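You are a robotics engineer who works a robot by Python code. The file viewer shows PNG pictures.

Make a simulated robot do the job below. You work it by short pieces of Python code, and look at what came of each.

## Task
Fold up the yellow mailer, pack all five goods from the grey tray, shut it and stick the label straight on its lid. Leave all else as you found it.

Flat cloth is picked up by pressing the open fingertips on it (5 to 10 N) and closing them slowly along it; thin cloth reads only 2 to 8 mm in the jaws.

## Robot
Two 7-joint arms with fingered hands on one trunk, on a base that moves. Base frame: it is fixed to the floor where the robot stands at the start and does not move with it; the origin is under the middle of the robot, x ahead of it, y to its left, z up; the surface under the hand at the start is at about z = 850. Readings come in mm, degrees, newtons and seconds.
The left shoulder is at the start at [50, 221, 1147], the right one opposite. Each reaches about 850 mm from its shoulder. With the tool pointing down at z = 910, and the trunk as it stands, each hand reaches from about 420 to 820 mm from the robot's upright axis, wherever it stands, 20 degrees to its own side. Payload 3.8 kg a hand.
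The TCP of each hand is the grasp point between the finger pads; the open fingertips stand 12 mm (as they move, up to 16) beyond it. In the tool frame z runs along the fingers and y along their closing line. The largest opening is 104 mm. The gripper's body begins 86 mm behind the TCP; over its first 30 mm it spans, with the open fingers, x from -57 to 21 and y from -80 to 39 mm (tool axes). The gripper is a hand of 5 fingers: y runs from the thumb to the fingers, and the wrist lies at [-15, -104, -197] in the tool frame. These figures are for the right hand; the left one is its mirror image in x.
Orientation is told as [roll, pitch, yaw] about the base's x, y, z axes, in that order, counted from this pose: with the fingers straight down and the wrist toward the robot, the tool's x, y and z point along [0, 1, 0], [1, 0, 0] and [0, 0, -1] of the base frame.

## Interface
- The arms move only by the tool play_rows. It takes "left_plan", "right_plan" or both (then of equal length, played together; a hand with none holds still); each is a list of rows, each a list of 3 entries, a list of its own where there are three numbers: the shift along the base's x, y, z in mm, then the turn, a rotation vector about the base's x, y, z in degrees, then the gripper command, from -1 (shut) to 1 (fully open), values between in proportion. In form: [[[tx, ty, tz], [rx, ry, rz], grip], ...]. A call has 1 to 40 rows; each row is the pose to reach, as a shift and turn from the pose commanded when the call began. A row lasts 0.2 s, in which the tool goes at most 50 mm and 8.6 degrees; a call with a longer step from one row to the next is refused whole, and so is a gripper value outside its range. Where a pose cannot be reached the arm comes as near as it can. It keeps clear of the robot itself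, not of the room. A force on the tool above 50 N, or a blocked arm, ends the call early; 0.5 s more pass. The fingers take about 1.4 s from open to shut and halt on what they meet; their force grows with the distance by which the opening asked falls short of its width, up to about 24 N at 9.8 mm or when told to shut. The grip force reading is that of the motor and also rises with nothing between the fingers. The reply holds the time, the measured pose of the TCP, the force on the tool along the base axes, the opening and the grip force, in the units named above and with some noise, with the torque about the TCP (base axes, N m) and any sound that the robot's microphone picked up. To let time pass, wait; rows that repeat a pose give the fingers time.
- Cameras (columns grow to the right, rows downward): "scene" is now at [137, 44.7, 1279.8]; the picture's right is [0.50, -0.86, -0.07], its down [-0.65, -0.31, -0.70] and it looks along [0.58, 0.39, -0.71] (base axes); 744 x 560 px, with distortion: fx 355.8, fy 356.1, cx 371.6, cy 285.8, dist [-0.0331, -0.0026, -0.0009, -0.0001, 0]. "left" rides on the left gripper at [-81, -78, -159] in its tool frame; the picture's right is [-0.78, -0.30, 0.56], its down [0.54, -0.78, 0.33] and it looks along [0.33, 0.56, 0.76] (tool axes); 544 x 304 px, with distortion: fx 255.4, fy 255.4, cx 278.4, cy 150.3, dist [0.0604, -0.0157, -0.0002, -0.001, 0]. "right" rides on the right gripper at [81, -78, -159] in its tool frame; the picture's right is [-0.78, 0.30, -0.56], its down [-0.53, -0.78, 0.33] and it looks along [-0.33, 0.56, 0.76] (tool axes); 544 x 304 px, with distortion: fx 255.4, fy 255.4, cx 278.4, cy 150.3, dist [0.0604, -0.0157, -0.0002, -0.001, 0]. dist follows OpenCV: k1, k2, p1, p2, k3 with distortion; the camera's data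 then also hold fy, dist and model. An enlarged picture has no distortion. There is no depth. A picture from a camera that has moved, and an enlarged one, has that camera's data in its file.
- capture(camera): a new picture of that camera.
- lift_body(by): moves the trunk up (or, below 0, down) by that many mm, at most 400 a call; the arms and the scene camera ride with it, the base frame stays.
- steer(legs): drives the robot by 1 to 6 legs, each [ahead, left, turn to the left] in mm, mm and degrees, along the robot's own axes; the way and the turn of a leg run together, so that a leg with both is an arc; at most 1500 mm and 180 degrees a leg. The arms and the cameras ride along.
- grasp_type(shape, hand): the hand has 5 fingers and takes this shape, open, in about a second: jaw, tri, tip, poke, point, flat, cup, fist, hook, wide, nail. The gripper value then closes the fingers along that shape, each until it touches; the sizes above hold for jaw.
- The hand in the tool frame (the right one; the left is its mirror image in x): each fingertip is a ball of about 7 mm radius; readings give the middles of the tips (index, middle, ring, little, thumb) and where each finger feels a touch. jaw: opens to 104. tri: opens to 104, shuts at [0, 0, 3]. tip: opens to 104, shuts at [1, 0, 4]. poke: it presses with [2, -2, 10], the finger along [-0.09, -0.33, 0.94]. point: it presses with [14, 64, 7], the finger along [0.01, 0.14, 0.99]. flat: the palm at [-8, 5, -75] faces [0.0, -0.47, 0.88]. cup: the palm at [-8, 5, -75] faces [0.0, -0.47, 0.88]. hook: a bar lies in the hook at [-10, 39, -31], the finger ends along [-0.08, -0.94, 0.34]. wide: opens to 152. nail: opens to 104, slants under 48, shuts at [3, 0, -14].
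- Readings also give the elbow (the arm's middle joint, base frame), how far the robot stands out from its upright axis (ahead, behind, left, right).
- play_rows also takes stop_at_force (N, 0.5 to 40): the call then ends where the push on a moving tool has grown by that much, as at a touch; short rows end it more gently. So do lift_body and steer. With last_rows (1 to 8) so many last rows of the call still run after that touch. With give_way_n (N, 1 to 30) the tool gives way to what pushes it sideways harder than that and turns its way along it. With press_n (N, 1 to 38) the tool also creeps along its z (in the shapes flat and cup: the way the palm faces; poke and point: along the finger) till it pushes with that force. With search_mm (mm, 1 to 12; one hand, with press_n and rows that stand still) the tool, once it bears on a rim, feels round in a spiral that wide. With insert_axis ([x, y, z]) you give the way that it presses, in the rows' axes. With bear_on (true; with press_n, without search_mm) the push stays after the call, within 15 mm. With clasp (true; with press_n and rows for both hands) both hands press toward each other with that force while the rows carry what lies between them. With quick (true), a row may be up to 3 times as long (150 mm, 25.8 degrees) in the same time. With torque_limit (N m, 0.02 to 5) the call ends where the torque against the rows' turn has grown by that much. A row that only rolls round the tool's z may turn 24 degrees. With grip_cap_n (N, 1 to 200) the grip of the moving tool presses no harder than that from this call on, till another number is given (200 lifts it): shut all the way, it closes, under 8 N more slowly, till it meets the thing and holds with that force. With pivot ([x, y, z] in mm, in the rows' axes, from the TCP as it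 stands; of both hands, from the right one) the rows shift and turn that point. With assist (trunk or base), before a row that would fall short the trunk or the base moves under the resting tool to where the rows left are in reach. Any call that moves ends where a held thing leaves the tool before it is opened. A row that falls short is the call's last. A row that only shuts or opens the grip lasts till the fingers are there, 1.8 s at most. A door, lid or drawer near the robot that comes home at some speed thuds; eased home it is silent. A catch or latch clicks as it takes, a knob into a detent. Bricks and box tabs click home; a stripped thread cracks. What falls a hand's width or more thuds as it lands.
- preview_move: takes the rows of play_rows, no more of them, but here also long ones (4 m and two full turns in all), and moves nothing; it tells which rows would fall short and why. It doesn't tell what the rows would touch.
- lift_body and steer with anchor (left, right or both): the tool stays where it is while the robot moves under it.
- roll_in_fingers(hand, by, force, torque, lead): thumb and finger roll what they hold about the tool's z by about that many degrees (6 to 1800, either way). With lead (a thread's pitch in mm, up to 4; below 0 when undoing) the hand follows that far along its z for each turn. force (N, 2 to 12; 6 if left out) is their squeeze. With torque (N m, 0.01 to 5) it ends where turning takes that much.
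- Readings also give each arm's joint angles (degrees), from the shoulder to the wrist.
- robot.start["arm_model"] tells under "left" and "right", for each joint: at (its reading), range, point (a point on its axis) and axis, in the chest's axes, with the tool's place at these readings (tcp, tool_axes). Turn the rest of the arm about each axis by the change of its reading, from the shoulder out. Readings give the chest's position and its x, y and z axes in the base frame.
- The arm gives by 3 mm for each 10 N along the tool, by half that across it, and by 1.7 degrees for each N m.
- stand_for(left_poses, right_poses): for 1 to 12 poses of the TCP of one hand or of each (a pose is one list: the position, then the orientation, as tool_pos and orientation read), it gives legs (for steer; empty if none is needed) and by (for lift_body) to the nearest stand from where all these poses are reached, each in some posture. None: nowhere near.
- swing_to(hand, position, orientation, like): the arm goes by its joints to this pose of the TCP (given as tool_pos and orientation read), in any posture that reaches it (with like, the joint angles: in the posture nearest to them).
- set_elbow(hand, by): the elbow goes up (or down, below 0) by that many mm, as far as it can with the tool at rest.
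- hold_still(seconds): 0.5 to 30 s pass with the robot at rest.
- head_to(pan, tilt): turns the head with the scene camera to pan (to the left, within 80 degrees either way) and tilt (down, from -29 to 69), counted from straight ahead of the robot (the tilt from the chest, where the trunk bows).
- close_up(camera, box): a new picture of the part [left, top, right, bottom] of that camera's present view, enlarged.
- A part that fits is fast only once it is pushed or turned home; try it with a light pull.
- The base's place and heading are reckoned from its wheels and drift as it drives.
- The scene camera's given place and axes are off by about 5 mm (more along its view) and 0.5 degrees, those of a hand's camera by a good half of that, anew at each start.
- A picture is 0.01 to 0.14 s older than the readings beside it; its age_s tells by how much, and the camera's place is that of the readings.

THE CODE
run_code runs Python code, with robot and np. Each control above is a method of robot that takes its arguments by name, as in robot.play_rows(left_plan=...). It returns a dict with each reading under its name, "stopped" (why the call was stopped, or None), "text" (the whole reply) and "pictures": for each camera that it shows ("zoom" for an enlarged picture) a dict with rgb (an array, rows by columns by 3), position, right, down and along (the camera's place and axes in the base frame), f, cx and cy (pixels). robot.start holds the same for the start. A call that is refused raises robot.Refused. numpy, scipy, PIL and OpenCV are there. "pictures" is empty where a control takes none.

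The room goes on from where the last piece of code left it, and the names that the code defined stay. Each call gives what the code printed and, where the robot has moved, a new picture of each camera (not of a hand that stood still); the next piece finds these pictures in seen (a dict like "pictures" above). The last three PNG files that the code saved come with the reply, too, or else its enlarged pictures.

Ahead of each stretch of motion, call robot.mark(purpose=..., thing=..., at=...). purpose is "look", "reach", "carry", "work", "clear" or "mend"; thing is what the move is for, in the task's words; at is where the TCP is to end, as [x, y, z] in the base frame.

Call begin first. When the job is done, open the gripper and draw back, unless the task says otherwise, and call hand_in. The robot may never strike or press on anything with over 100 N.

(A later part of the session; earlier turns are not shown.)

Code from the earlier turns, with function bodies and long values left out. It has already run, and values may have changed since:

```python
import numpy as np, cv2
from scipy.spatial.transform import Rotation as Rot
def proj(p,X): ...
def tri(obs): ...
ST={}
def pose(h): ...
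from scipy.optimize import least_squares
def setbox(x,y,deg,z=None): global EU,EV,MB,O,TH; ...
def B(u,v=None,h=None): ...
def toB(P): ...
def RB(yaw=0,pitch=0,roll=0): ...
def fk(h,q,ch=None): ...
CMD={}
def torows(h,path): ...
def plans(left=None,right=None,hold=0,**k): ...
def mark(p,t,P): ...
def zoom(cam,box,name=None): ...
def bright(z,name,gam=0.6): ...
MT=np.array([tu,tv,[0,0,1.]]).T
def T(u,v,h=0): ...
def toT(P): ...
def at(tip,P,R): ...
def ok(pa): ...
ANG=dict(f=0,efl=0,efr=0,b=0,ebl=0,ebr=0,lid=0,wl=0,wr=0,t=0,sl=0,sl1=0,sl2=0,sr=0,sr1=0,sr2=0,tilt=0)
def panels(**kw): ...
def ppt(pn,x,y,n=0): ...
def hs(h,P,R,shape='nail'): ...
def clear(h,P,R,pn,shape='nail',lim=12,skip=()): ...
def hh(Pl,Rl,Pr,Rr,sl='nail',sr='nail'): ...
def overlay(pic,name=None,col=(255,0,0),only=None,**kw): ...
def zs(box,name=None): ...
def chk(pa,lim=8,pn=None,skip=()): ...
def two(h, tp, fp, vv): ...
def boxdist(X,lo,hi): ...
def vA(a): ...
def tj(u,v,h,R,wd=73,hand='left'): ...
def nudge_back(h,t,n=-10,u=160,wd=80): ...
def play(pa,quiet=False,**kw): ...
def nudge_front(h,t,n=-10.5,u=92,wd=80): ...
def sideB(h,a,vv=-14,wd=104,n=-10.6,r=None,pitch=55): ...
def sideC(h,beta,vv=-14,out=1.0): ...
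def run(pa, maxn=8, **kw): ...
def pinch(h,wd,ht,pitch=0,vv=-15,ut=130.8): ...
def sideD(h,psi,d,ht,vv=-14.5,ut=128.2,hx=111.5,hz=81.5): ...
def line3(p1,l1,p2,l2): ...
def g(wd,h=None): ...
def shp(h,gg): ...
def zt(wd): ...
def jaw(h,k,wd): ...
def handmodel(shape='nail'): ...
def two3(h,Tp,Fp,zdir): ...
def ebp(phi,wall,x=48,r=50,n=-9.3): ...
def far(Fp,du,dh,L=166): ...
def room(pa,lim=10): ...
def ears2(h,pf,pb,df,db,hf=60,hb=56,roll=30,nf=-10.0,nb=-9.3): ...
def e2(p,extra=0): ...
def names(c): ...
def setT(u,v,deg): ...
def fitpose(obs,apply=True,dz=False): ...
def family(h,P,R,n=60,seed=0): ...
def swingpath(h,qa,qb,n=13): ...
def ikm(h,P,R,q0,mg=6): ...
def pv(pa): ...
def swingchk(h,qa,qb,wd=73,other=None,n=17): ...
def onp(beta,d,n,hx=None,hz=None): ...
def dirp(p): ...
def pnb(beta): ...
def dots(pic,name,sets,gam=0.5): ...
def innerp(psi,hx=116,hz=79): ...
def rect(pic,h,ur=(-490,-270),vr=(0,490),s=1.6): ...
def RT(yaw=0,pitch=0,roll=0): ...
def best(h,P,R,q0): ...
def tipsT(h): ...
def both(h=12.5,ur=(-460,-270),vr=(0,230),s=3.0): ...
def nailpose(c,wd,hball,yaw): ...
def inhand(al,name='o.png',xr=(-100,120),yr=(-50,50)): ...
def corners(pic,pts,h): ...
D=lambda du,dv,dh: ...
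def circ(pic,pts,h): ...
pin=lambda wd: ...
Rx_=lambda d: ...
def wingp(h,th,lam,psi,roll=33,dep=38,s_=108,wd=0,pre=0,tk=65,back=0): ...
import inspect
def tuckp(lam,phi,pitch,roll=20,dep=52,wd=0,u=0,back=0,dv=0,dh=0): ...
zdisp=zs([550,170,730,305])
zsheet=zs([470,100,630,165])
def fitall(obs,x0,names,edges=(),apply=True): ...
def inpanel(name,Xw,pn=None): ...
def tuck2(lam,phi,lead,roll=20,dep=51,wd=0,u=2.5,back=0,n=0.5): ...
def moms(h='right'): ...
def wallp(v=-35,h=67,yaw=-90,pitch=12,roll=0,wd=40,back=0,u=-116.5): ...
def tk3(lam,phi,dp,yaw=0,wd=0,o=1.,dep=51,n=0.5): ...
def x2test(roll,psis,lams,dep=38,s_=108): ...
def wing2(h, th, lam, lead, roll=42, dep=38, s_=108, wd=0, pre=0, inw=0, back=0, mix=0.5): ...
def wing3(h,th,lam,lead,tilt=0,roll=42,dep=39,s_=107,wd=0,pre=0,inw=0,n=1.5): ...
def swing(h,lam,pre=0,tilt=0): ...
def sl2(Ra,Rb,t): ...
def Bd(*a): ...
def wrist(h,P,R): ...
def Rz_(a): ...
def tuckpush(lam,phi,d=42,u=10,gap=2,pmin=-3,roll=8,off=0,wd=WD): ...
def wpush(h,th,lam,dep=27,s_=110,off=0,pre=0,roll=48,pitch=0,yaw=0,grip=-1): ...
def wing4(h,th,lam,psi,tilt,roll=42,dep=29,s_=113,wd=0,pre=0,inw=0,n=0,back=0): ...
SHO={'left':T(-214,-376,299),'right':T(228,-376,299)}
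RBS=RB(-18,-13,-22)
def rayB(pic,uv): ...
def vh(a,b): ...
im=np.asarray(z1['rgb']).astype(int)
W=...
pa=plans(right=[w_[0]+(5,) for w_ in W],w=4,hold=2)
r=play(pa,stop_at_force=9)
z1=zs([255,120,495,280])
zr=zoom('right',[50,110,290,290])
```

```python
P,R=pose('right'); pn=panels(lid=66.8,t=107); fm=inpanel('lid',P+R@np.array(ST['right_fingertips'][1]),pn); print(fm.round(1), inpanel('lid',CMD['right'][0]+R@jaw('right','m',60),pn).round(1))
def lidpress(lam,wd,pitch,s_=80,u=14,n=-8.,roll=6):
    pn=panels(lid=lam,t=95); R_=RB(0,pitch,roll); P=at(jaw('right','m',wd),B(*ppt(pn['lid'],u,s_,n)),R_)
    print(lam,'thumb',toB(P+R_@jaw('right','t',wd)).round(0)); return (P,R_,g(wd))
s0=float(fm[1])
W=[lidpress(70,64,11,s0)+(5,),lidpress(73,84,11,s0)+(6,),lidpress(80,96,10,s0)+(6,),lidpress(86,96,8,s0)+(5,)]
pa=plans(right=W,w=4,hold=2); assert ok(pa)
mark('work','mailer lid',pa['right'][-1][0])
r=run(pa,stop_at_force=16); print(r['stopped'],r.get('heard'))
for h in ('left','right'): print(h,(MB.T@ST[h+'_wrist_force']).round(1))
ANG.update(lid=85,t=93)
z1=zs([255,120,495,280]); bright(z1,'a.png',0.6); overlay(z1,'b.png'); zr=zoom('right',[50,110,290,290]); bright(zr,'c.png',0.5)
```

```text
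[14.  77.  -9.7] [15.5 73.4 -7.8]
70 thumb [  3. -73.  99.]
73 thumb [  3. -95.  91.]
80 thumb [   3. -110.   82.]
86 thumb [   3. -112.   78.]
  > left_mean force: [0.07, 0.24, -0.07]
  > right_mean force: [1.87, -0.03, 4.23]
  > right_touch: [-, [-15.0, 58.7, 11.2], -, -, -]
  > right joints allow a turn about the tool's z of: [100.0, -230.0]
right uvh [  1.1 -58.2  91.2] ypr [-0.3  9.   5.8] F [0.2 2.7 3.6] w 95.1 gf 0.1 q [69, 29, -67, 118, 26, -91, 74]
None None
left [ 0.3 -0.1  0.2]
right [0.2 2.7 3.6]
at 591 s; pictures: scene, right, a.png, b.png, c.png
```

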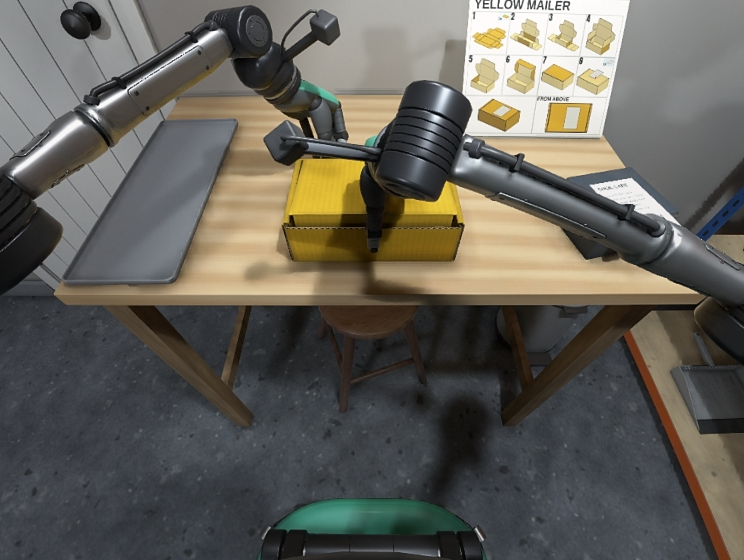

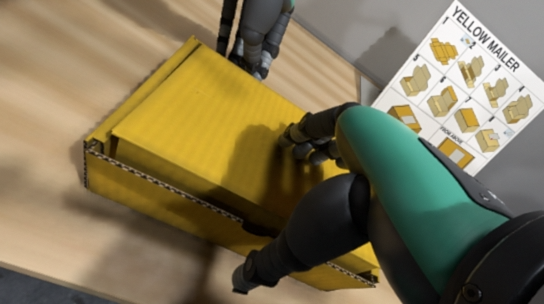

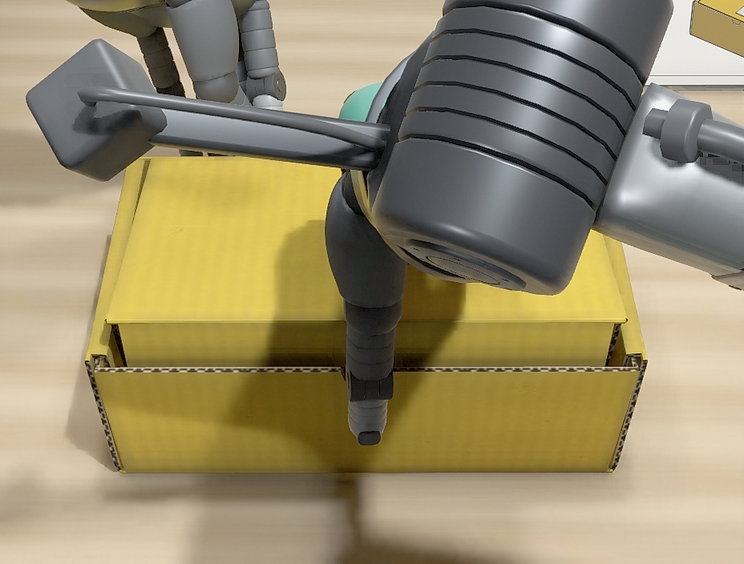

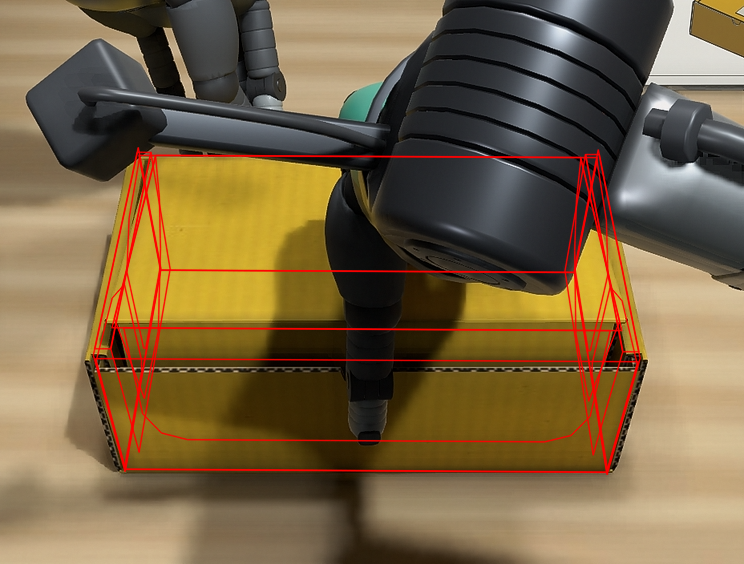

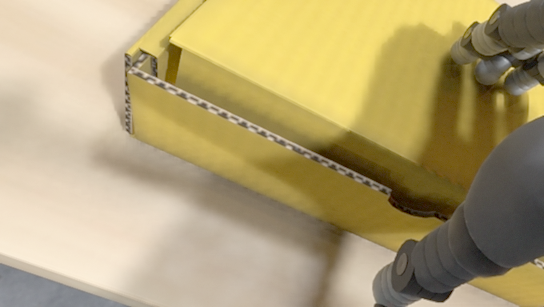

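```python
W=[lidpress(91,96,6,s0,n=-7)+(3,),lidpress(96,96,6,s0,n=-6)+(2,)]
pa=plans(right=W,w=3,hold=2); assert ok(pa)
r=play(pa,stop_at_force=9); print(r['stopped'],r.get('heard'))
for h in ('left','right'): print(h,(MB.T@ST[h+'_wrist_force']).round(1))
P,R=pose('right'); print([toB(P+R@np.array(t)).round(1) for t in ST['right_fingertips']])
ANG.update(lid=90,t=90)
z1=zs([255,120,495,280]); bright(z1,'a.png',0.6); overlay(z1,'b.png'); zr=zoom('right',[50,110,290,290]); bright(zr,'c.png',0.5)
```

```text
91 thumb [   3. -113.   74.]
96 thumb [   3. -113.   66.]
  > left_mean force: [0.7, -0.34, 0.1]
  > right_mean force: [-2.19, 0.23, 9.24]
  > right_touch: [-, [-15.1, 56.8, 11.6], -, -, -]
  > right joints allow a turn about the tool's z of: [100.0, -230.0]
right uvh [  1.8 -60.   81.2] ypr [0.2 7.6 5.8] F [-0.4 -1.8  9.2] w 94.7 gf 0.0 q [68, 30, -67, 117, 27, -90, 74]
None None
left [-0.9  0.6 -0.7]
right [-0.4 -1.8  9.2]
[array([-5. , -5.1, 86.8]), array([12.4, -4.4, 84.2]), array([28.6, -4.2, 85.9]), array([ 47. ,  -7.4, 101.9]), array([   1. , -114.9,   70.4])]
at 595 s; pictures: scene, right, a.png, b.png, c.png
```

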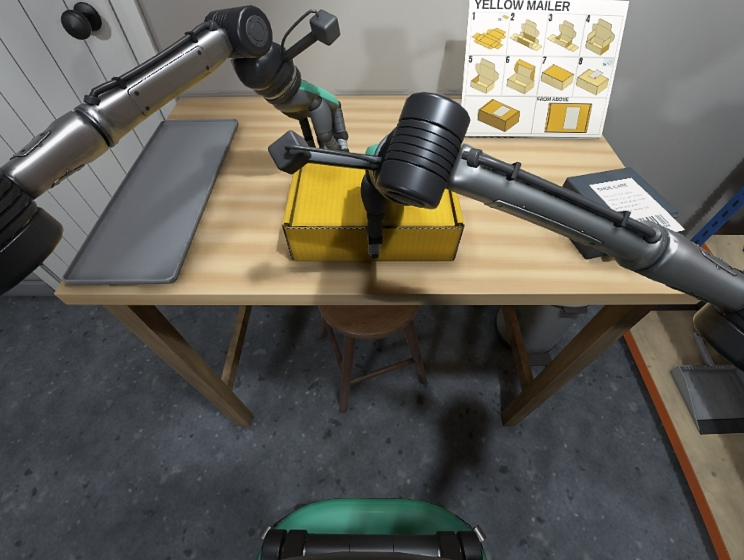

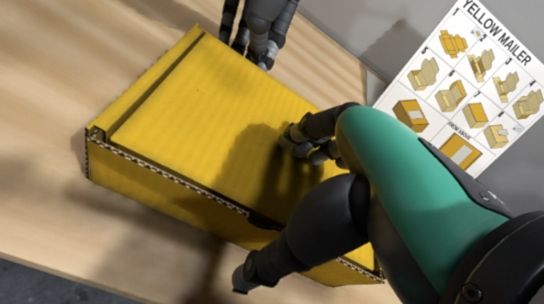

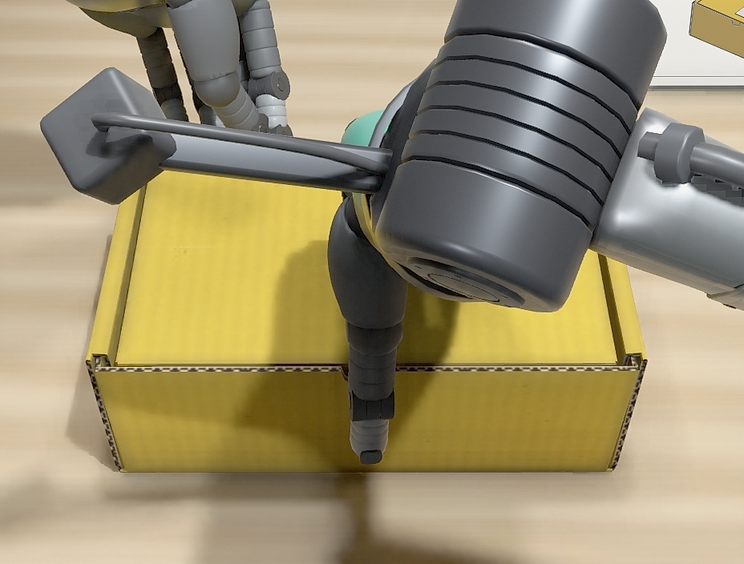

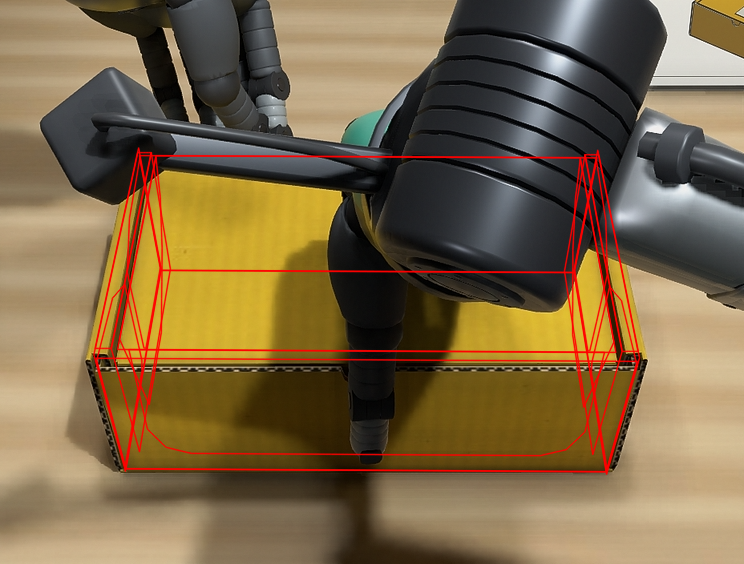

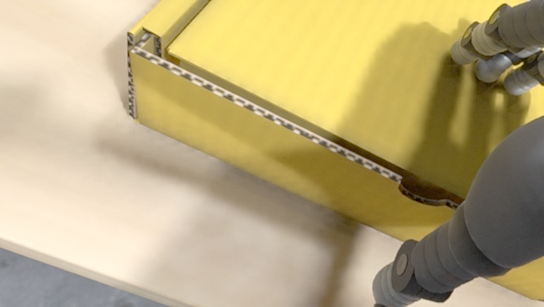

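```python
im=np.asarray(zr['rgb']).astype(int)
print([(y,im[y,280].tolist()) for y in list(range(108,134))+list(range(196,210))])
im=np.asarray(z1['rgb']).astype(int); print([(y,im[y,230].tolist()) for y in list(range(360,376))+list(range(467,476))])
za=zs([275,205,325,270]); bright(za,'a.png',0.6)
zr2=zoom('right',[70,110,140,190]); bright(zr2,'c.png',0.6)
```

```text
[(108, [104, 82, 21]), (109, [91, 72, 22]), (110, [85, 68, 23]), (111, [84, 68, 24]), (112, [85, 69, 25]), (113, [87, 70, 26]), (114, [87, 70, 27]), (115, [85, 66, 25]), (116, [115, 93, 55]), (117, [183, 159, 125]), (118, [186, 163, 134]), (119, [123, 103, 81]), (120, [68, 52, 33]), (121, [100, 83, 63]), (122, [139, 120, 97]), (123, [154, 133, 106]), (124, [145, 122, 87]), (125, [139, 113, 63]), (126, [142, 112, 46]), (127, [142, 111, 34]), (128, [142, 111, 29]), (129, [140, 109, 28]), (130, [139, 108, 27]), (131, [140, 109, 29]), (132, [137, 106, 27]), (133, [139, 107, 28]), (196, [72, 59, 40]), (197, [72, 59, 41]), (198, [72, 60, 42]), (199, [74, 62, 43]), (200, [72, 60, 41]), (201, [73, 61, 42]), (202, [74, 60, 42]), (203, [76, 61, 42]), (204, [79, 63, 44]), (205, [81, 65, 44]), (206, [85, 67, 46]), (207, [85, 68, 46]), (208, [86, 70, 47]), (209, [84, 68, 45])]
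[(360, [183, 153, 45]), (361, [180, 151, 47]), (362, [184, 158, 63]), (363, [143, 121, 46]), (364, [81, 63, 9]), (365, [69, 52, 10]), (366, [115, 97, 61]), (367, [171, 155, 125]), (368, [61, 49, 29]), (369, [36, 29, 17]), (370, [33, 26, 12]), (371, [59, 46, 15]), (372, [120, 100, 49]), (373, [105, 82, 19]), (374, [107, 83, 19]), (375, [107, 84, 19]), (467, [74, 58, 16]), (468, [70, 56, 17]), (469, [64, 51, 14]), (470, [61, 49, 14]), (471, [59, 47, 17]), (472, [48, 37, 15]), (473, [53, 43, 26]), (474, [51, 42, 27]), (475, [49, 41, 25])]
at 598 s; pictures: a.png, c.png
```

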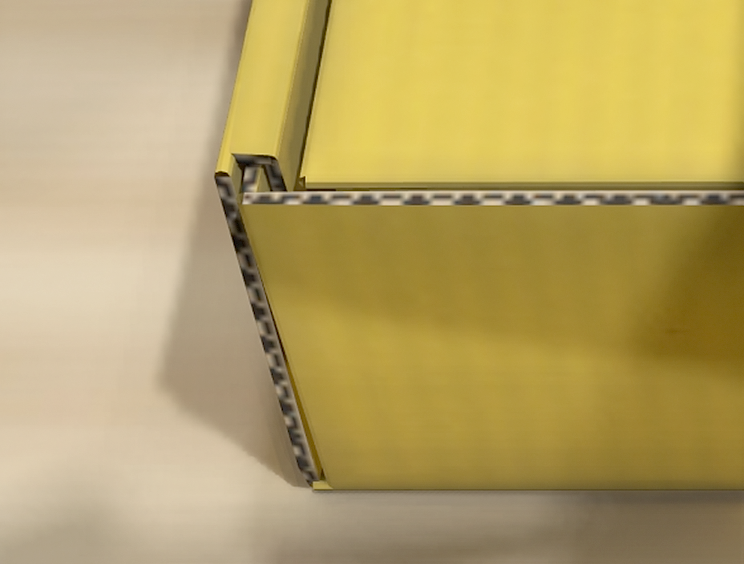

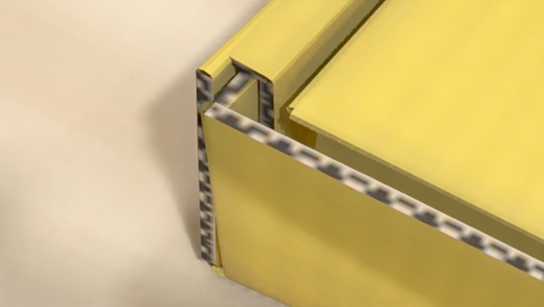

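```python
R1=RB(0,12,4)
def thumbat(u,v,h,wd=84): return (at(jaw('right','t',wd),B(u,v,h),R1),R1,g(wd))
p=thumbat(-24,-100,69); print(toB(p[0]+R1@jaw('right','m',84)).round(1), hh(*pose('left'),*thumbat(-24,-82,69)[:2],shp('left',-1),shp('right',g(84))))
W=[lidpress(90,94,9,s0,n=-13)+(6,),thumbat(-24,-96,69)+(10,)]
pa=plans(right=W,w=4); assert ok(pa)
mark('work','mailer front wall',thumbat(-24,-82,69)[0])
r=run(pa)
pa=plans(right=[thumbat(-24,-81.5,69)+(3,)],hold=2); assert ok(pa)
r=play(pa,stop_at_force=7); print(r['stopped'],r.get('heard'))
for h in ('left','right'): print(h,(MB.T@ST[h+'_wrist_force']).round(1))
za=zs([275,205,325,270]); bright(za,'a.png',0.6)
zr2=zoom('right',[60,110,220,230]); bright(zr2,'c.png',0.6)
```

```text
[-13.1  -2.6  87.4] (50, 'thb', 'fin')
90 thumb [   3. -111.   76.]
  > right joints allow a turn about the tool's z of: [100.0, -230.0]
right uvh [-25.5 -47.7  82.7] ypr [ 0.  12.1  3.9] F [-0.1  0.2 -0.5] w 87.5 gf 4.7 q [69, 24, -70, 114, 20, -92, 75]
  > left_mean force: [1.29, 0.48, -0.19]
  > right_mean force: [-1.56, -0.38, -0.64]
  > right_touch: [-, -, -, -, [-0.1, -44.9, 3.0]]
  > right joints allow a turn about the tool's z of: [40.0, -230.0]
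right uvh [-25.3 -35.5  81.6] ypr [ 0.  12.1  3.9] F [ 0.6 -3.3 -0.9] w 84.0 gf 0.1 q [69, 23, -70, 111, 20, -90, 74]
None None
left [ 0.3  2.3 -0.5]
right [ 0.6 -3.3 -0.9]
at 607 s; pictures: scene, right, a.png, c.png
```

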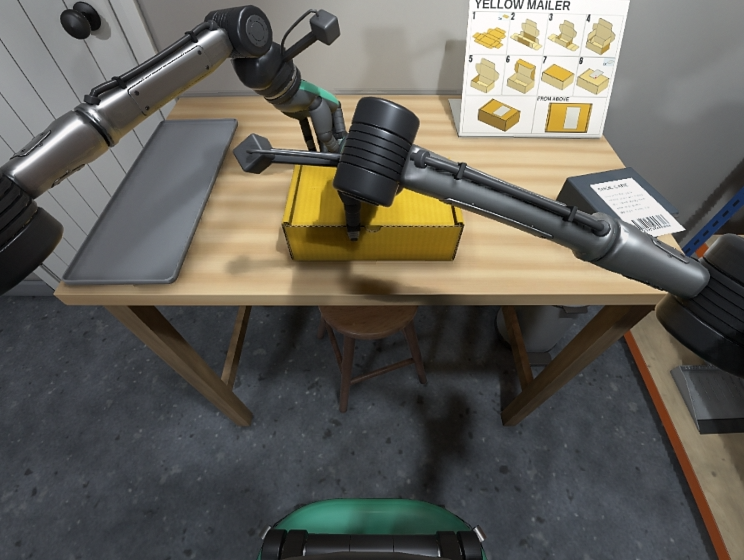

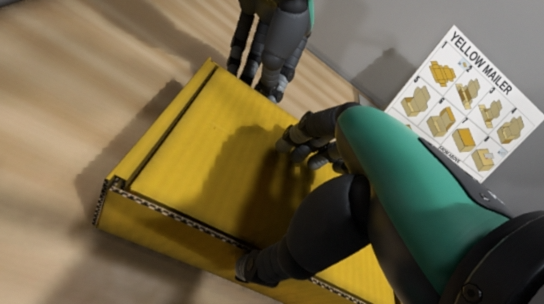

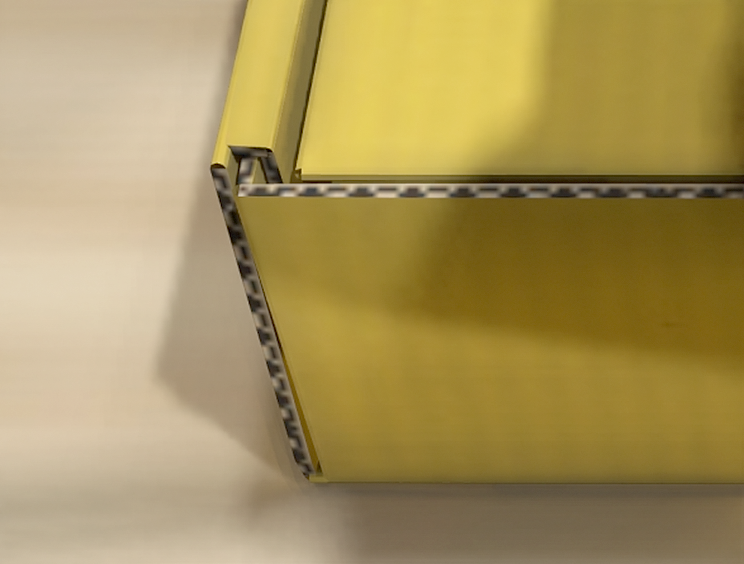

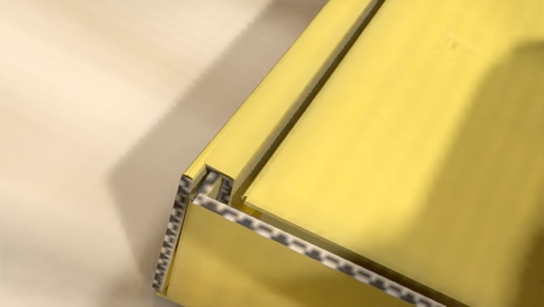

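```python
pa=plans(right=[thumbat(-24,-72,69)+(3,)],hold=2); assert ok(pa)
r=play(pa,stop_at_force=8); print(r['stopped'],r.get('heard'))
for h in ('left','right'): print(h,(MB.T@ST[h+'_wrist_force']).round(1))
za=zs([275,205,325,270]); bright(za,'a.png',0.6)
zr2=zoom('right',[60,110,220,230]); bright(zr2,'c.png',0.6)
```

```text
> left_mean force: [5.49, 2.31, -0.19]
  > right_mean force: [-5.73, -2.22, -0.1]
  > right_touch: [-, -, -, -, [-0.1, -47.4, 2.6]]
  > right joints allow a turn about the tool's z of: [110.0, -220.0]
right uvh [-25.3 -25.9  81.5] ypr [ 0.1 11.9  3.9] F [ 0.8 -7.   1.4] w 84.9 gf 0.0 q [70, 23, -70, 109, 21, -89, 73]
None None
left [-0.3  6.4  0.3]
right [ 0.8 -7.   1.4]
at 613 s; pictures: scene, right, a.png, c.png
```

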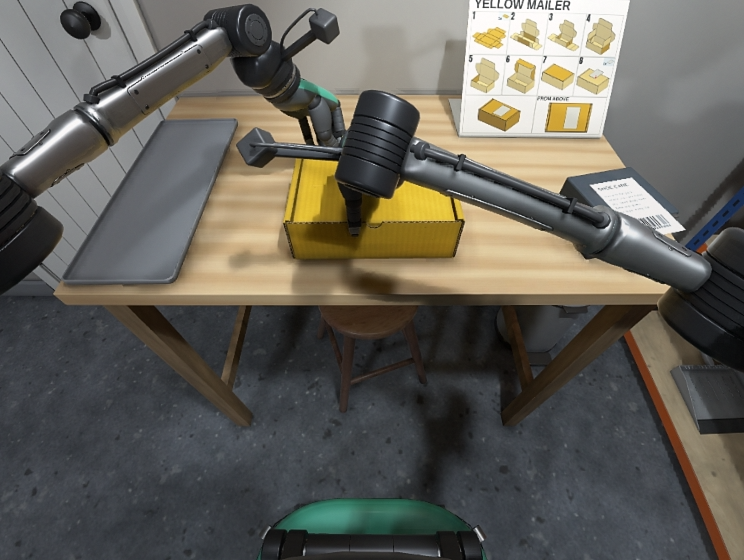

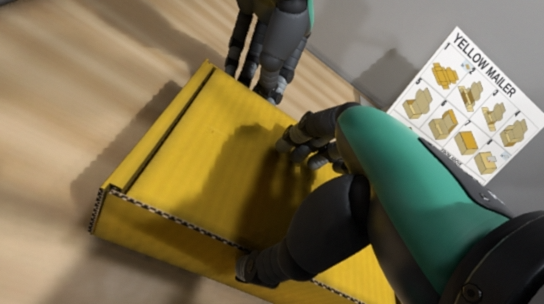

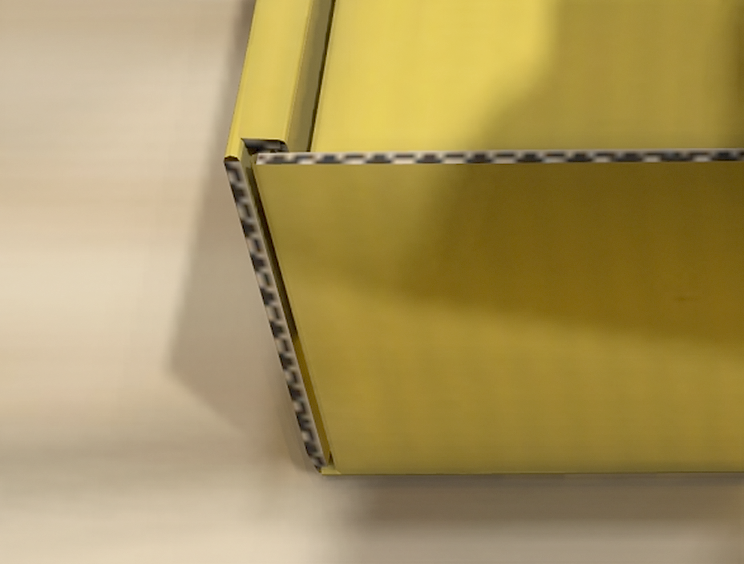

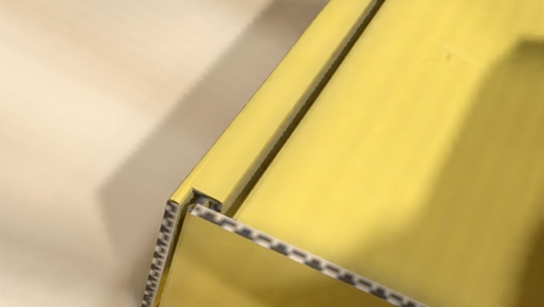

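```python
bright(zdisp,'a.png',0.8); bright(zsheet,'b.png',0.9)
zd2=zs([570,160,700,265]); bright(zd2,'c.png',0.8)
```

```text
at 615 s; pictures: a.png, b.png, c.png
```

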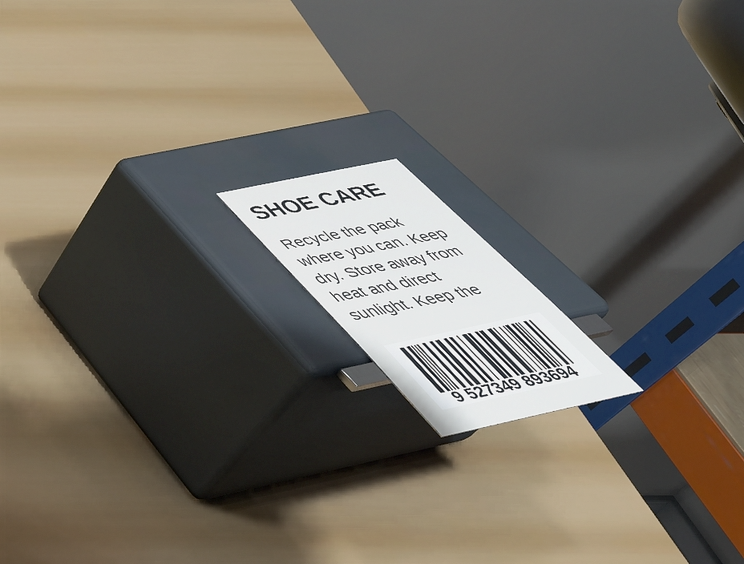

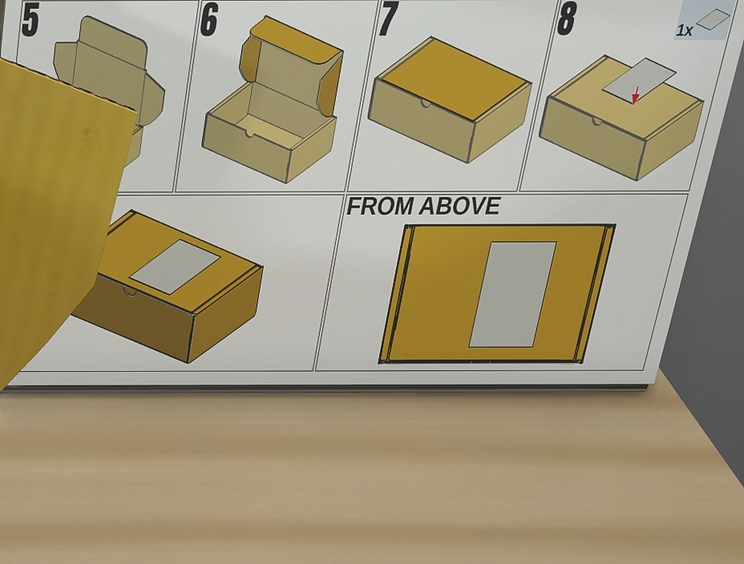

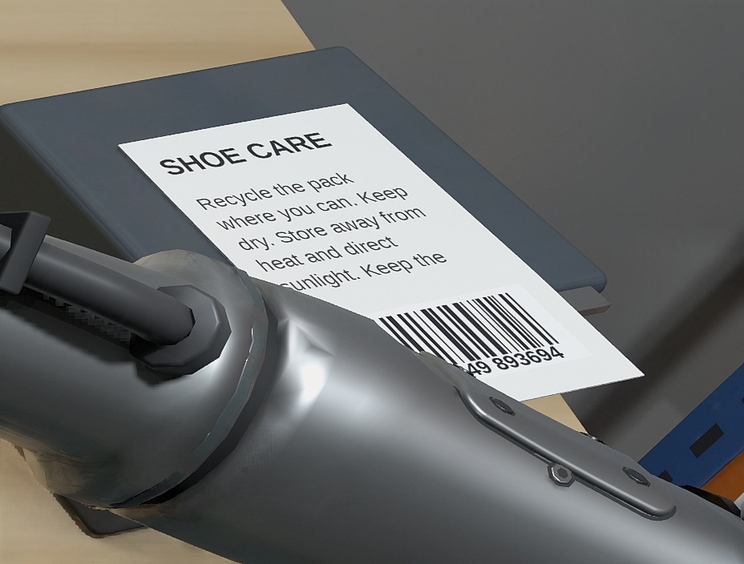

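```python
def labc(p):
    R_=MT@Rot.from_euler('ZXY',p[3:6],degrees=True).as_matrix(); c=T(*p[:3]); w,l=p[6]/2,p[7]/2
    return [c+R_@np.array(x) for x in ((-w,l,0),(w,l,0),(w,-l,0),(-w,-l,0))],R_,c
def fitlab(obs,p0,size=None):
    def f(p):
        C,_,_=labc(p); o=[]
        for pic,k,uv in obs: o+=list((np.ravel(proj(pic,C[k]))[:2]-np.array(uv))*np.linalg.norm(C[k]-np.array(pic['position']))/pic['f'])
        if size: o+=[(p[6]-size[0])*3,(p[7]-size[1])*3]
        return o
    s=least_squares(f,p0); print(s.x.round(1),np.round(s.fun,1).tolist()); return s.x
obsL=[(zdisp,0,(217,193)),(zdisp,1,(397,159)),(zdisp,2,(644,390)),(zdisp,3,(441,436)),(zd2,0,(119,145)),(zd2,1,(347,103)),(zd2,2,(644,376))]
LP=fitlab(obsL,[390,90,80,15,0,0,75,116]); print([toT(c).round(1) for c in labc(LP)[0]])
LP=fitlab(obsL[:4],[390,90,80,15,0,0,75,116],(75,116)); print([toT(c).round(1) for c in labc(LP)[0]])
for nm,a,b in (('dispTR',(392,110),(340,46)),('dispFR',(607,308),(608,280)),('bar',(612,327),(611,303))):
    print(nm,toT(tri(zdisp,a,zd2,b)[0]).round(0) if isinstance(tri(zdisp,a,zd2,b),tuple) else toT(tri(zdisp,a,zd2,b)).round(0))
```

```text
[375.4  97.9  83.5  13.6  -0.3  -1.1  73.3 113.2] [0.0, 0.1, -0.2, -0.2, -0.2, 0.4, 0.1, -0.1, -0.1, -0.0, 0.3, 0.1, 0.1, -0.3]
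[array([326.4, 144.2,  82.5]), array([397.6, 161.5,  83.9]), array([424.3,  51.6,  84.6]), array([353.1,  34.3,  83.1])]
[384.6 106.   75.3  13.5  -0.5  -1.3  75.  116. ] [0.0, 0.2, -0.0, -0.2, 0.0, 0.2, 0.0, -0.2, 0.0, -0.0]
[array([334.6, 153.6,  73.9]), array([407.5, 171.1,  75.6]), array([434.6,  58.4,  76.6]), array([361.7,  40.8,  74.9])]
Traceback (most recent call last):
  File "code284", line 15, in <module>
    print(nm,toT(tri(zdisp,a,zd2,b)[0]).round(0) if isinstance(tri(zdisp,a,zd2,b),tuple) else toT(tri(zdisp,a,zd2,b)).round(0))
                                                               ~~~^^^^^^^^^^^^^^^
TypeError: tri() takes 1 positional argument but 4 were given
at 615 s; pictures: none, as the robot has not moved
```

```python
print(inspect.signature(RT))
LY=13.5; LE=np.array([393,46,80.]); ax=np.array([-np.sin(np.radians(LY)),np.cos(np.radians(LY)),0])
RL=RT(LY,80,0)
Ppre=T(*(LE-ax*45+[0,0,6]))
Pc,Rc_=CMD['right'][:2]
wr=[(Pc+Bd(0,-16,3),Rc_,g(90),8),(Pc+Bd(15,-22,45),Rc_,g(80),25),(T(170,85,165),RT(6,10,4),g(60),42),(T(330,55,165),RT(LY,20,0),g(56),42),(T(410,0,140),RT(LY,52,0),g(56),30),(Ppre,RL,g(56),20)]
Pcl=CMD['left'][0]
wl=[(Pcl+Bd(0,5,5),RBS,-1,5),(Pcl+Bd(-3,6,45),RBS,-1,15),(B(-70,72,135),RBS,-1,15)]
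pr_=plans(right=wr,w=7)['right']; pl_=plans(left=wl)['left']; pl_=[(Pcl,RBS,-1)]*2+pl_; pl_+= [pl_[-1]]*(len(pr_)-len(pl_))
pa={'left':pl_,'right':pr_}
setT(5.5,141,0); ANG.update(lid=91,t=90)
chk({k:v[5:] for k,v in pa.items()},lim=8); room(pa); print(ok(pa),len(pr_))
q=np.array(ST['right_joint angles'],float)
for i,p in enumerate(pr_):
    q,e1,e2_=ikm('right',p[0],p[1],q,mg=2)
    if i%3==0 or i==len(pr_)-1: print(toT(p[0]).round(0),q.round(0),round(e1,1),round(np.linalg.norm(wrist('right',p[0],p[1])-SHO['right'])),toT(fk('right',q)[2][3]).round(0))
```

```text
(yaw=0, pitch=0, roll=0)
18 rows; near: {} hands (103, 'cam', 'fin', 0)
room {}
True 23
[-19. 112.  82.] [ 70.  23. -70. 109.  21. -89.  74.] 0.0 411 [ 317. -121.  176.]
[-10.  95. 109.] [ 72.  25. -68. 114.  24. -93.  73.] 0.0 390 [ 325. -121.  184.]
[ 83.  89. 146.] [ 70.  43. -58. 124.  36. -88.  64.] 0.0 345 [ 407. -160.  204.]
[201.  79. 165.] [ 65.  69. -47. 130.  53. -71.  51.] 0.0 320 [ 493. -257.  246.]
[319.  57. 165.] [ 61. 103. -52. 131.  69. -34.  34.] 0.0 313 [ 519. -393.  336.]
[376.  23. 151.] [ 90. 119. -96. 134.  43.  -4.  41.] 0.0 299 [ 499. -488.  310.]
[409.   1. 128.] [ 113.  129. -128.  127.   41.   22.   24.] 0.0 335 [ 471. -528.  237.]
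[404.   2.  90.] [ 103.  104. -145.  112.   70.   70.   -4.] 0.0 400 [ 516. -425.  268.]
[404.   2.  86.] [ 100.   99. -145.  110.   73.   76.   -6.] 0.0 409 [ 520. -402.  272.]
at 617 s; pictures: scene
```

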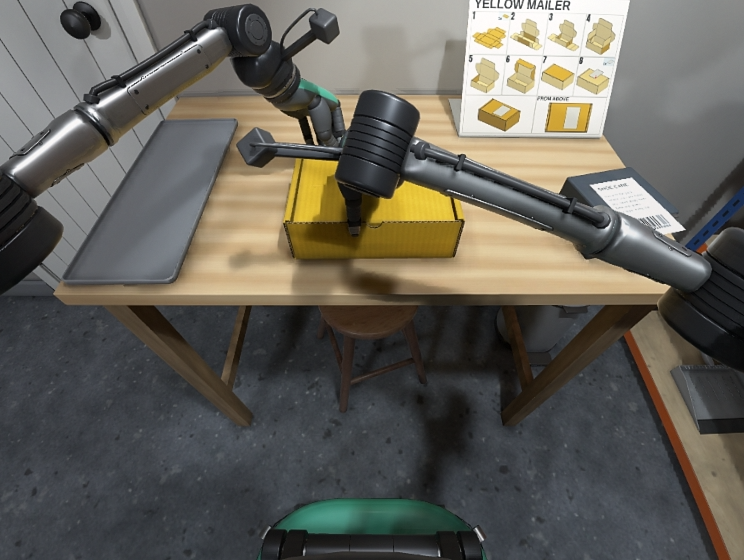

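```python
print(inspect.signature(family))
Pg=T(*(LE+ax*14))
Rpl=RB(0,72,0); Ppl=B(20,-43,112)
back=[(Pg,RL,0),(T(*(LE-ax*40+[0,0,30])),RL,-1),(T(330,10,150),RT(LY,80,0),-1),(T(200,50,150),RT(8,80,0),-1),(T(90,80,145),RT(3,78,0),-1),(B(20,-43,135),Rpl,-1),(Ppl,Rpl,-1),(B(20,-90,118),Rpl,0),(B(20,-40,170),RB(0,20,0),0)]
rows=[w_[:3] for w_ in wr]+back
r=robot.preview_move(right_plan=torows('right',rows)); print(r['text'])
for P_,R_ in ((Pg,RL),(Ppl,Rpl)):
    for q0 in ([20,20,0,110,0,30,0],[30,50,-60,110,-60,-30,100],[100,99,-145,110,73,76,-6],[10,40,-20,110,-100,-40,130],[50,36,-70,120,-50,-60,95]):
        q,e1,e2_=ikm('right',P_,R_,np.array(q0,float)); print(q.round(0),round(e1,1),toT(fk('right',q)[2][3]).round(0))
```

```text
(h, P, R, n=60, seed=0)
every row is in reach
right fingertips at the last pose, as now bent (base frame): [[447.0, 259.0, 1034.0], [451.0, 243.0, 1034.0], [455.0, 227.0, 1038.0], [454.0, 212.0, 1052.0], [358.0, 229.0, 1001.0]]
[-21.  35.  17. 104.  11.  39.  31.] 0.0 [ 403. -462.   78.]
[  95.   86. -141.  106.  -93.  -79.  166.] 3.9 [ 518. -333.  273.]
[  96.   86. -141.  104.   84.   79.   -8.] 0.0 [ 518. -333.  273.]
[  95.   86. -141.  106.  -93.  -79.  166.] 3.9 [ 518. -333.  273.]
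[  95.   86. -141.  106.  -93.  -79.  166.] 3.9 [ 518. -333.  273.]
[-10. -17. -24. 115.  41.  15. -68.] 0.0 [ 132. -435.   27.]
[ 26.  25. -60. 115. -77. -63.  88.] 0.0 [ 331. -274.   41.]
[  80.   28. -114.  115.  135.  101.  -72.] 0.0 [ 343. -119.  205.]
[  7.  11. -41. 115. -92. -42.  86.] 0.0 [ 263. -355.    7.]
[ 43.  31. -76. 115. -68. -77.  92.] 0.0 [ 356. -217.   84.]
at 620 s; pictures: scene
```

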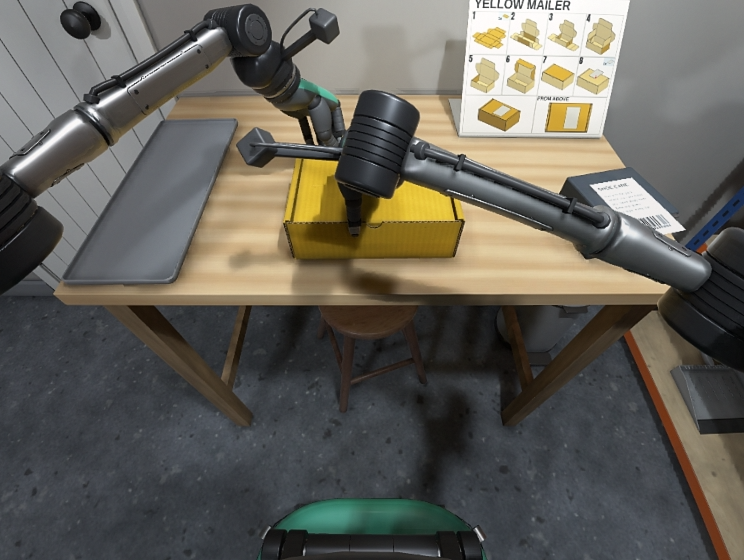

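```python
wr2=[(Pc+Bd(0,-16,3),Rc_,g(90),8),(Pc+Bd(12,-24,42),RB(0,22,3),g(80),25),(T(70,80,140),RT(3,58,0),g(60),35),(T(190,50,130),RT(8,80,0),g(56),40),(T(310,0,105),RT(LY,80,0),g(56),42),(Ppre,RL,g(56),30)]
pr2=plans(right=wr2,w=7.5)['right']
q=np.array(ST['right_joint angles'],float)
for i,p in enumerate(pr2):
    q,e1,e2_=ikm('right',p[0],p[1],q,mg=2)
    if i%3==0 or i==len(pr2)-1: print(toT(p[0]).round(0),q.round(0),round(e1,1),round(np.linalg.norm(wrist('right',p[0],p[1])-SHO['right'])),toT(fk('right',q)[2][3]).round(0))
pl_=plans(left=wl)['left']; pl_=[(Pcl,RBS,-1)]*2+pl_; pl_+= [pl_[-1]]*(len(pr2)-len(pl_))
pa={'left':pl_,'right':pr2}
chk({k:v[4:] for k,v in pa.items()},lim=12); room(pa,lim=25); print(ok(pa),len(pr2))
print(robot.preview_move(right_plan=torows('right',[w_[:3] for w_ in wr2]+back))['text'][:200])
print(min((hs('right',p[0],p[1],shp('right',p[2]))[1][:,2]-hs('right',p[0],p[1],shp('right',p[2]))[2])[toT(B(hs('right',p[0],p[1],shp('right',p[2]))[1]))[:,1]+hs('right',p[0],p[1],shp('right',p[2]))[2]>0].min() for p in pr2))
```

```text
[-19. 112.  82.] [ 70.  23. -70. 109.  21. -89.  74.] 0.0 411 [ 317. -121.  176.]
[-11.  93. 111.] [ 71.  26. -71. 117.  16. -93.  76.] 0.0 376 [ 330. -124.  181.]
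[ 31.  85. 132.] [ 69.  37. -80. 130.  -9. -89.  83.] 0.0 319 [ 382. -152.  180.]
[ 88.  76. 139.] [ 64.  52. -90. 134. -43. -81.  96.] 0.0 300 [ 439. -203.  184.]
[201.  46. 128.] [  59.   74. -100.  130.  -81.  -78.  129.] 0.0 322 [ 501. -291.  225.]
[311.   0. 105.] [  55.   93. -104.  124.  -98.  -79.  156.] 0.0 347 [ 522. -366.  282.]
[394.   2.  88.] [-13.  98. -42. 111. -96. -89. 170.] 0.1 402 [ 521. -344.  309.]
[404.   2.  86.] [-34. 104. -25. 110. -90. -96. 170.] 1.2 409 [ 515. -313.  323.]
16 rows; near: {('l', 'ttip', 'b'): (-1.6, 0), ('l', 'itip', 'b'): (10.8, 0), ('l', 'ttip', 'lid'): (-1.6, 0), ('l', 'itip', 'lid'): (10.8, 0)} hands (83, 'thb', 'itip', 0)
room {}
True 20
every row is in reach
right fingertips at the last pose, as now bent (base frame): [[447.0, 259.0, 1034.0], [451.0, 243.0, 1034.0], [455.0, 227.0, 1038.0], [454.0, 212.0, 1052.0], [358.0, 229.0, 1001.
43.10520432389933
at 622 s; pictures: scene
```

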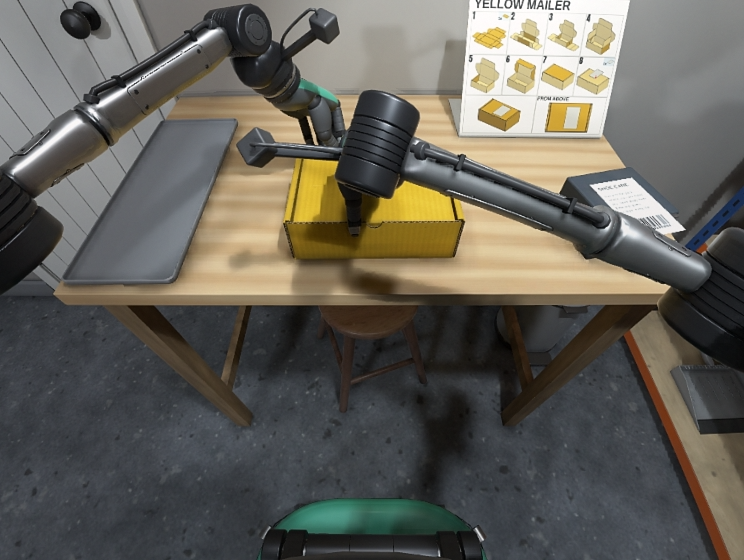

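```python
mark('reach','label',Ppre)
r=run(pa); print(r['stopped'],r.get('heard')); print(toT(pose('right')[0]).round(1),toT(ST['right_elbow']).round(0))
zd3=zs([570,160,700,265]); bright(zd3,'a.png',0.8)
z1=zs([255,120,495,280]); bright(z1,'b.png',0.8)
```

```text
> left joints allow a turn about the tool's z of: [50.0, -80.0]
  > right joints allow a turn about the tool's z of: [0.0, -210.0]
left uvh [-70.7  68.9 134.5] ypr [-18.2 -12.9 -22. ] F [-0.4  0.5  0.2] w 0.0 gf 23.9 q [88, 26, -65, 64, 83, -75, 25]
right uvh [ 396.  -138.8   85.5] ypr [14.8 80.1 -1.4] F [-1.  -0.2 -0.5] w 55.1 gf 0.1 q [51, 95, -101, 110, -101, -83, 172]
None None
[401.5   2.2  85.5] [ 522. -376.  294.]
at 629 s; pictures: scene, right, left, a.png, b.png
```

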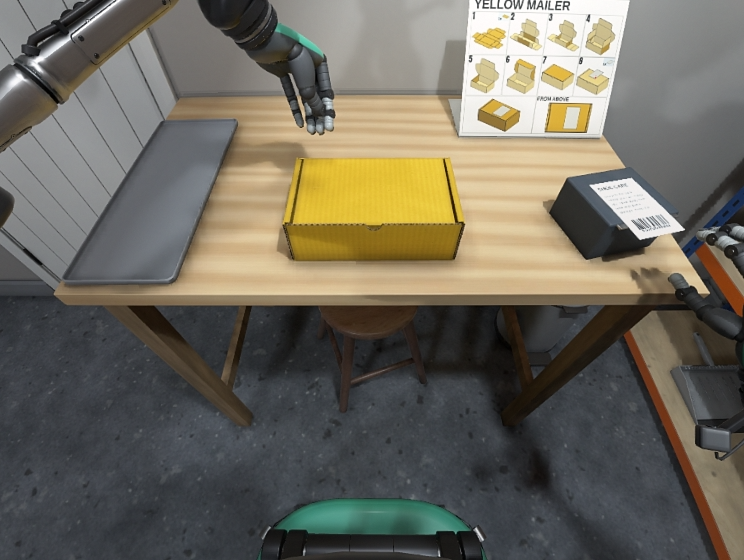

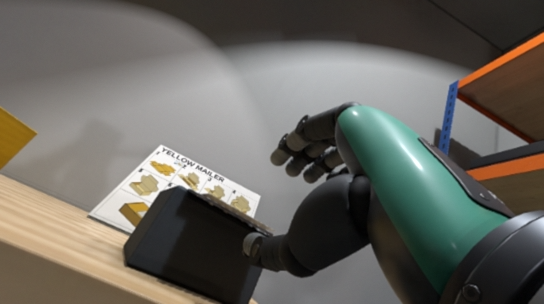

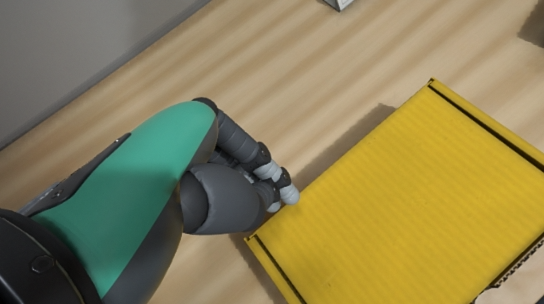

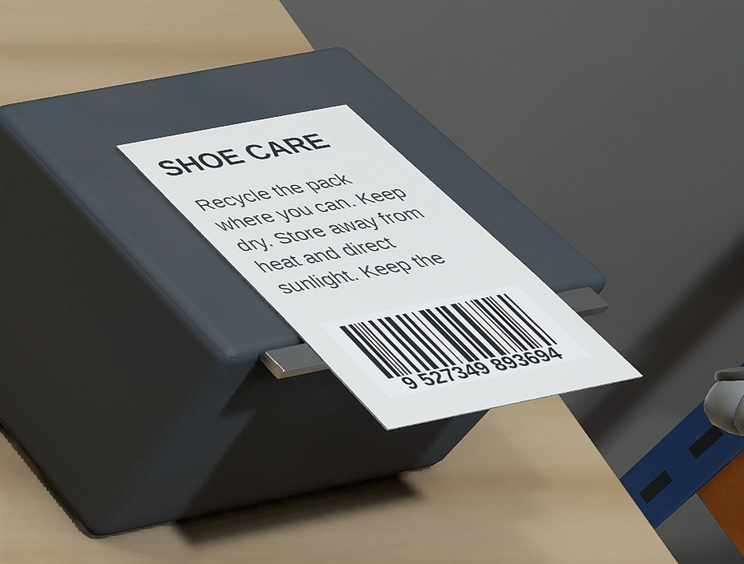

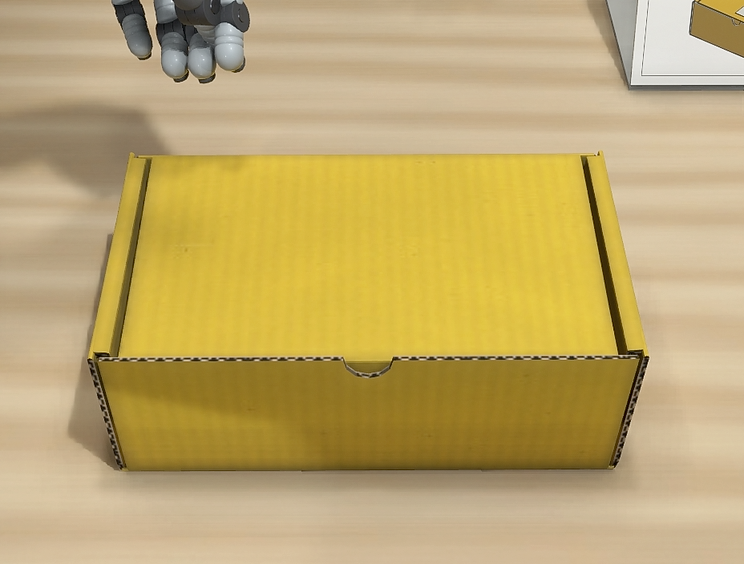

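```python
zr=zoom('right',[170,165,280,255]); bright(zr,'c.png',0.55)
C,_,_=labc(np.array([375.4,97.9,83.5,13.6,-0.3,-1.1,73.3,113.2])); print([np.ravel(proj(zr,c))[:2].round(0) for c in C])
C,_,_=labc(LP); print([np.ravel(proj(zr,c))[:2].round(0) for c in C])
```

```text
[array([134.,  79.]), array([309., 170.]), array([461., 177.]), array([226.,  46.])]
[array([143., 115.]), array([318., 203.]), array([474., 222.]), array([239.,  97.])]
at 631 s; pictures: c.png
```

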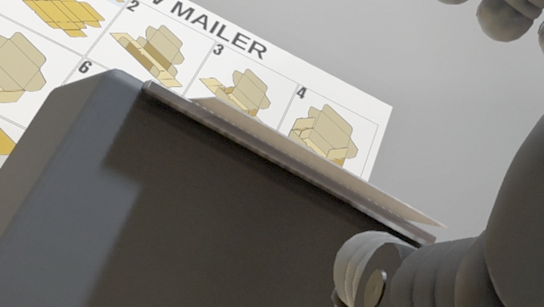

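```python
obsL=[(zd3,0,(117,146)),(zd3,1,(345,105)),(zd3,2,(643,377)),(zd3,3,(387,430)),(zr,3,(215,96)),(zr,2,(447,227))]
LP=fitlab(obsL,[390,90,80,15,0,0,75,116]); C,RLab,cL=labc(LP); print([toT(c).round(1) for c in C])
# peel bar and body, in the label's frame
def onplane(pic,uv,h):
    d=np.array(pic['along'])+np.array(pic['right'])*(uv[0]-pic['cx'])/pic['f']+np.array(pic['down'])*(uv[1]-pic['cy'])/pic['f']; o=np.array(pic['position']); return o+d*(850+h-o[2])/d[2]
for nm,uv in (('barL front',(279,374)),('barR front',(609,303)),('barL back',(260,353)),('body FL',(225,358))):
    print(nm,((onplane(zd3,uv,LP[2]-1)-cL)@RLab).round(1))
P,R=pose('right'); print(((P-cL)@RLab).round(1))
```

```text
[381.9 105.2  76.3  14.3   1.1  -0.6  75.7 113.8] [-0.2, 0.2, 0.2, -0.2, -3.3, 0.7, -2.4, 0.9, 4.0, -1.0, 5.3, -1.5]
[array([331.2, 151. ,  77. ]), array([404.6, 169.7,  77.7]), array([432.6,  59.5,  75.6]), array([359.3,  40.8,  74.9])]
barL front [-49.6 -32.9   0.1]
barR front [ 53.5 -31.   -1. ]
barL back [-49.5 -25.   -0. ]
body FL [-59.5 -24.4   0.1]
[  -6.4 -104.5   11.2]
at 631 s; pictures: none, as the robot has not moved
```

```python
LY=14.2; ax=np.array([-np.sin(np.radians(LY)),np.cos(np.radians(LY)),0]); LE=np.array([391.5,50.5,76.])
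RL=RT(LY,84,0); Pg=T(*(LE+ax*11.5))-RL[:,2]*3.5
pa=plans(right=[(Pg-MT@ax*26+[0,0,1],RL,g(32),12),(Pg,RL,g(32),8)],w=4,hold=1); assert ok(pa)
nm,X,rr=hs('right',Pg,RL,shp('right',g(32))); X=toT(B(X)); m=X[:,1]+rr>0; print((X[m,2]-rr[m]).min())
mark('reach','label',Pg)
r=run(pa,stop_at_force=5); print(r['stopped'],toT(pose('right')[0]).round(1))
zd=zs([610,185,720,285]); bright(zd,'a.png',0.7); zr=zoom('right',[190,130,330,250]); bright(zr,'c.png',0.55)
```

```text
26.03688821051901
  > right joints allow a turn about the tool's z of: [0.0, -200.0]
right uvh [383.3 -84.1  78.3] ypr [15.7 84.  -1.8] F [1.3 0.1 0.4] w 30.5 gf 0.1 q [53, 84, -98, 100, -99, -82, 172]
None [388.8  56.9  78.3]
at 638 s; pictures: scene, right, a.png, c.png
```

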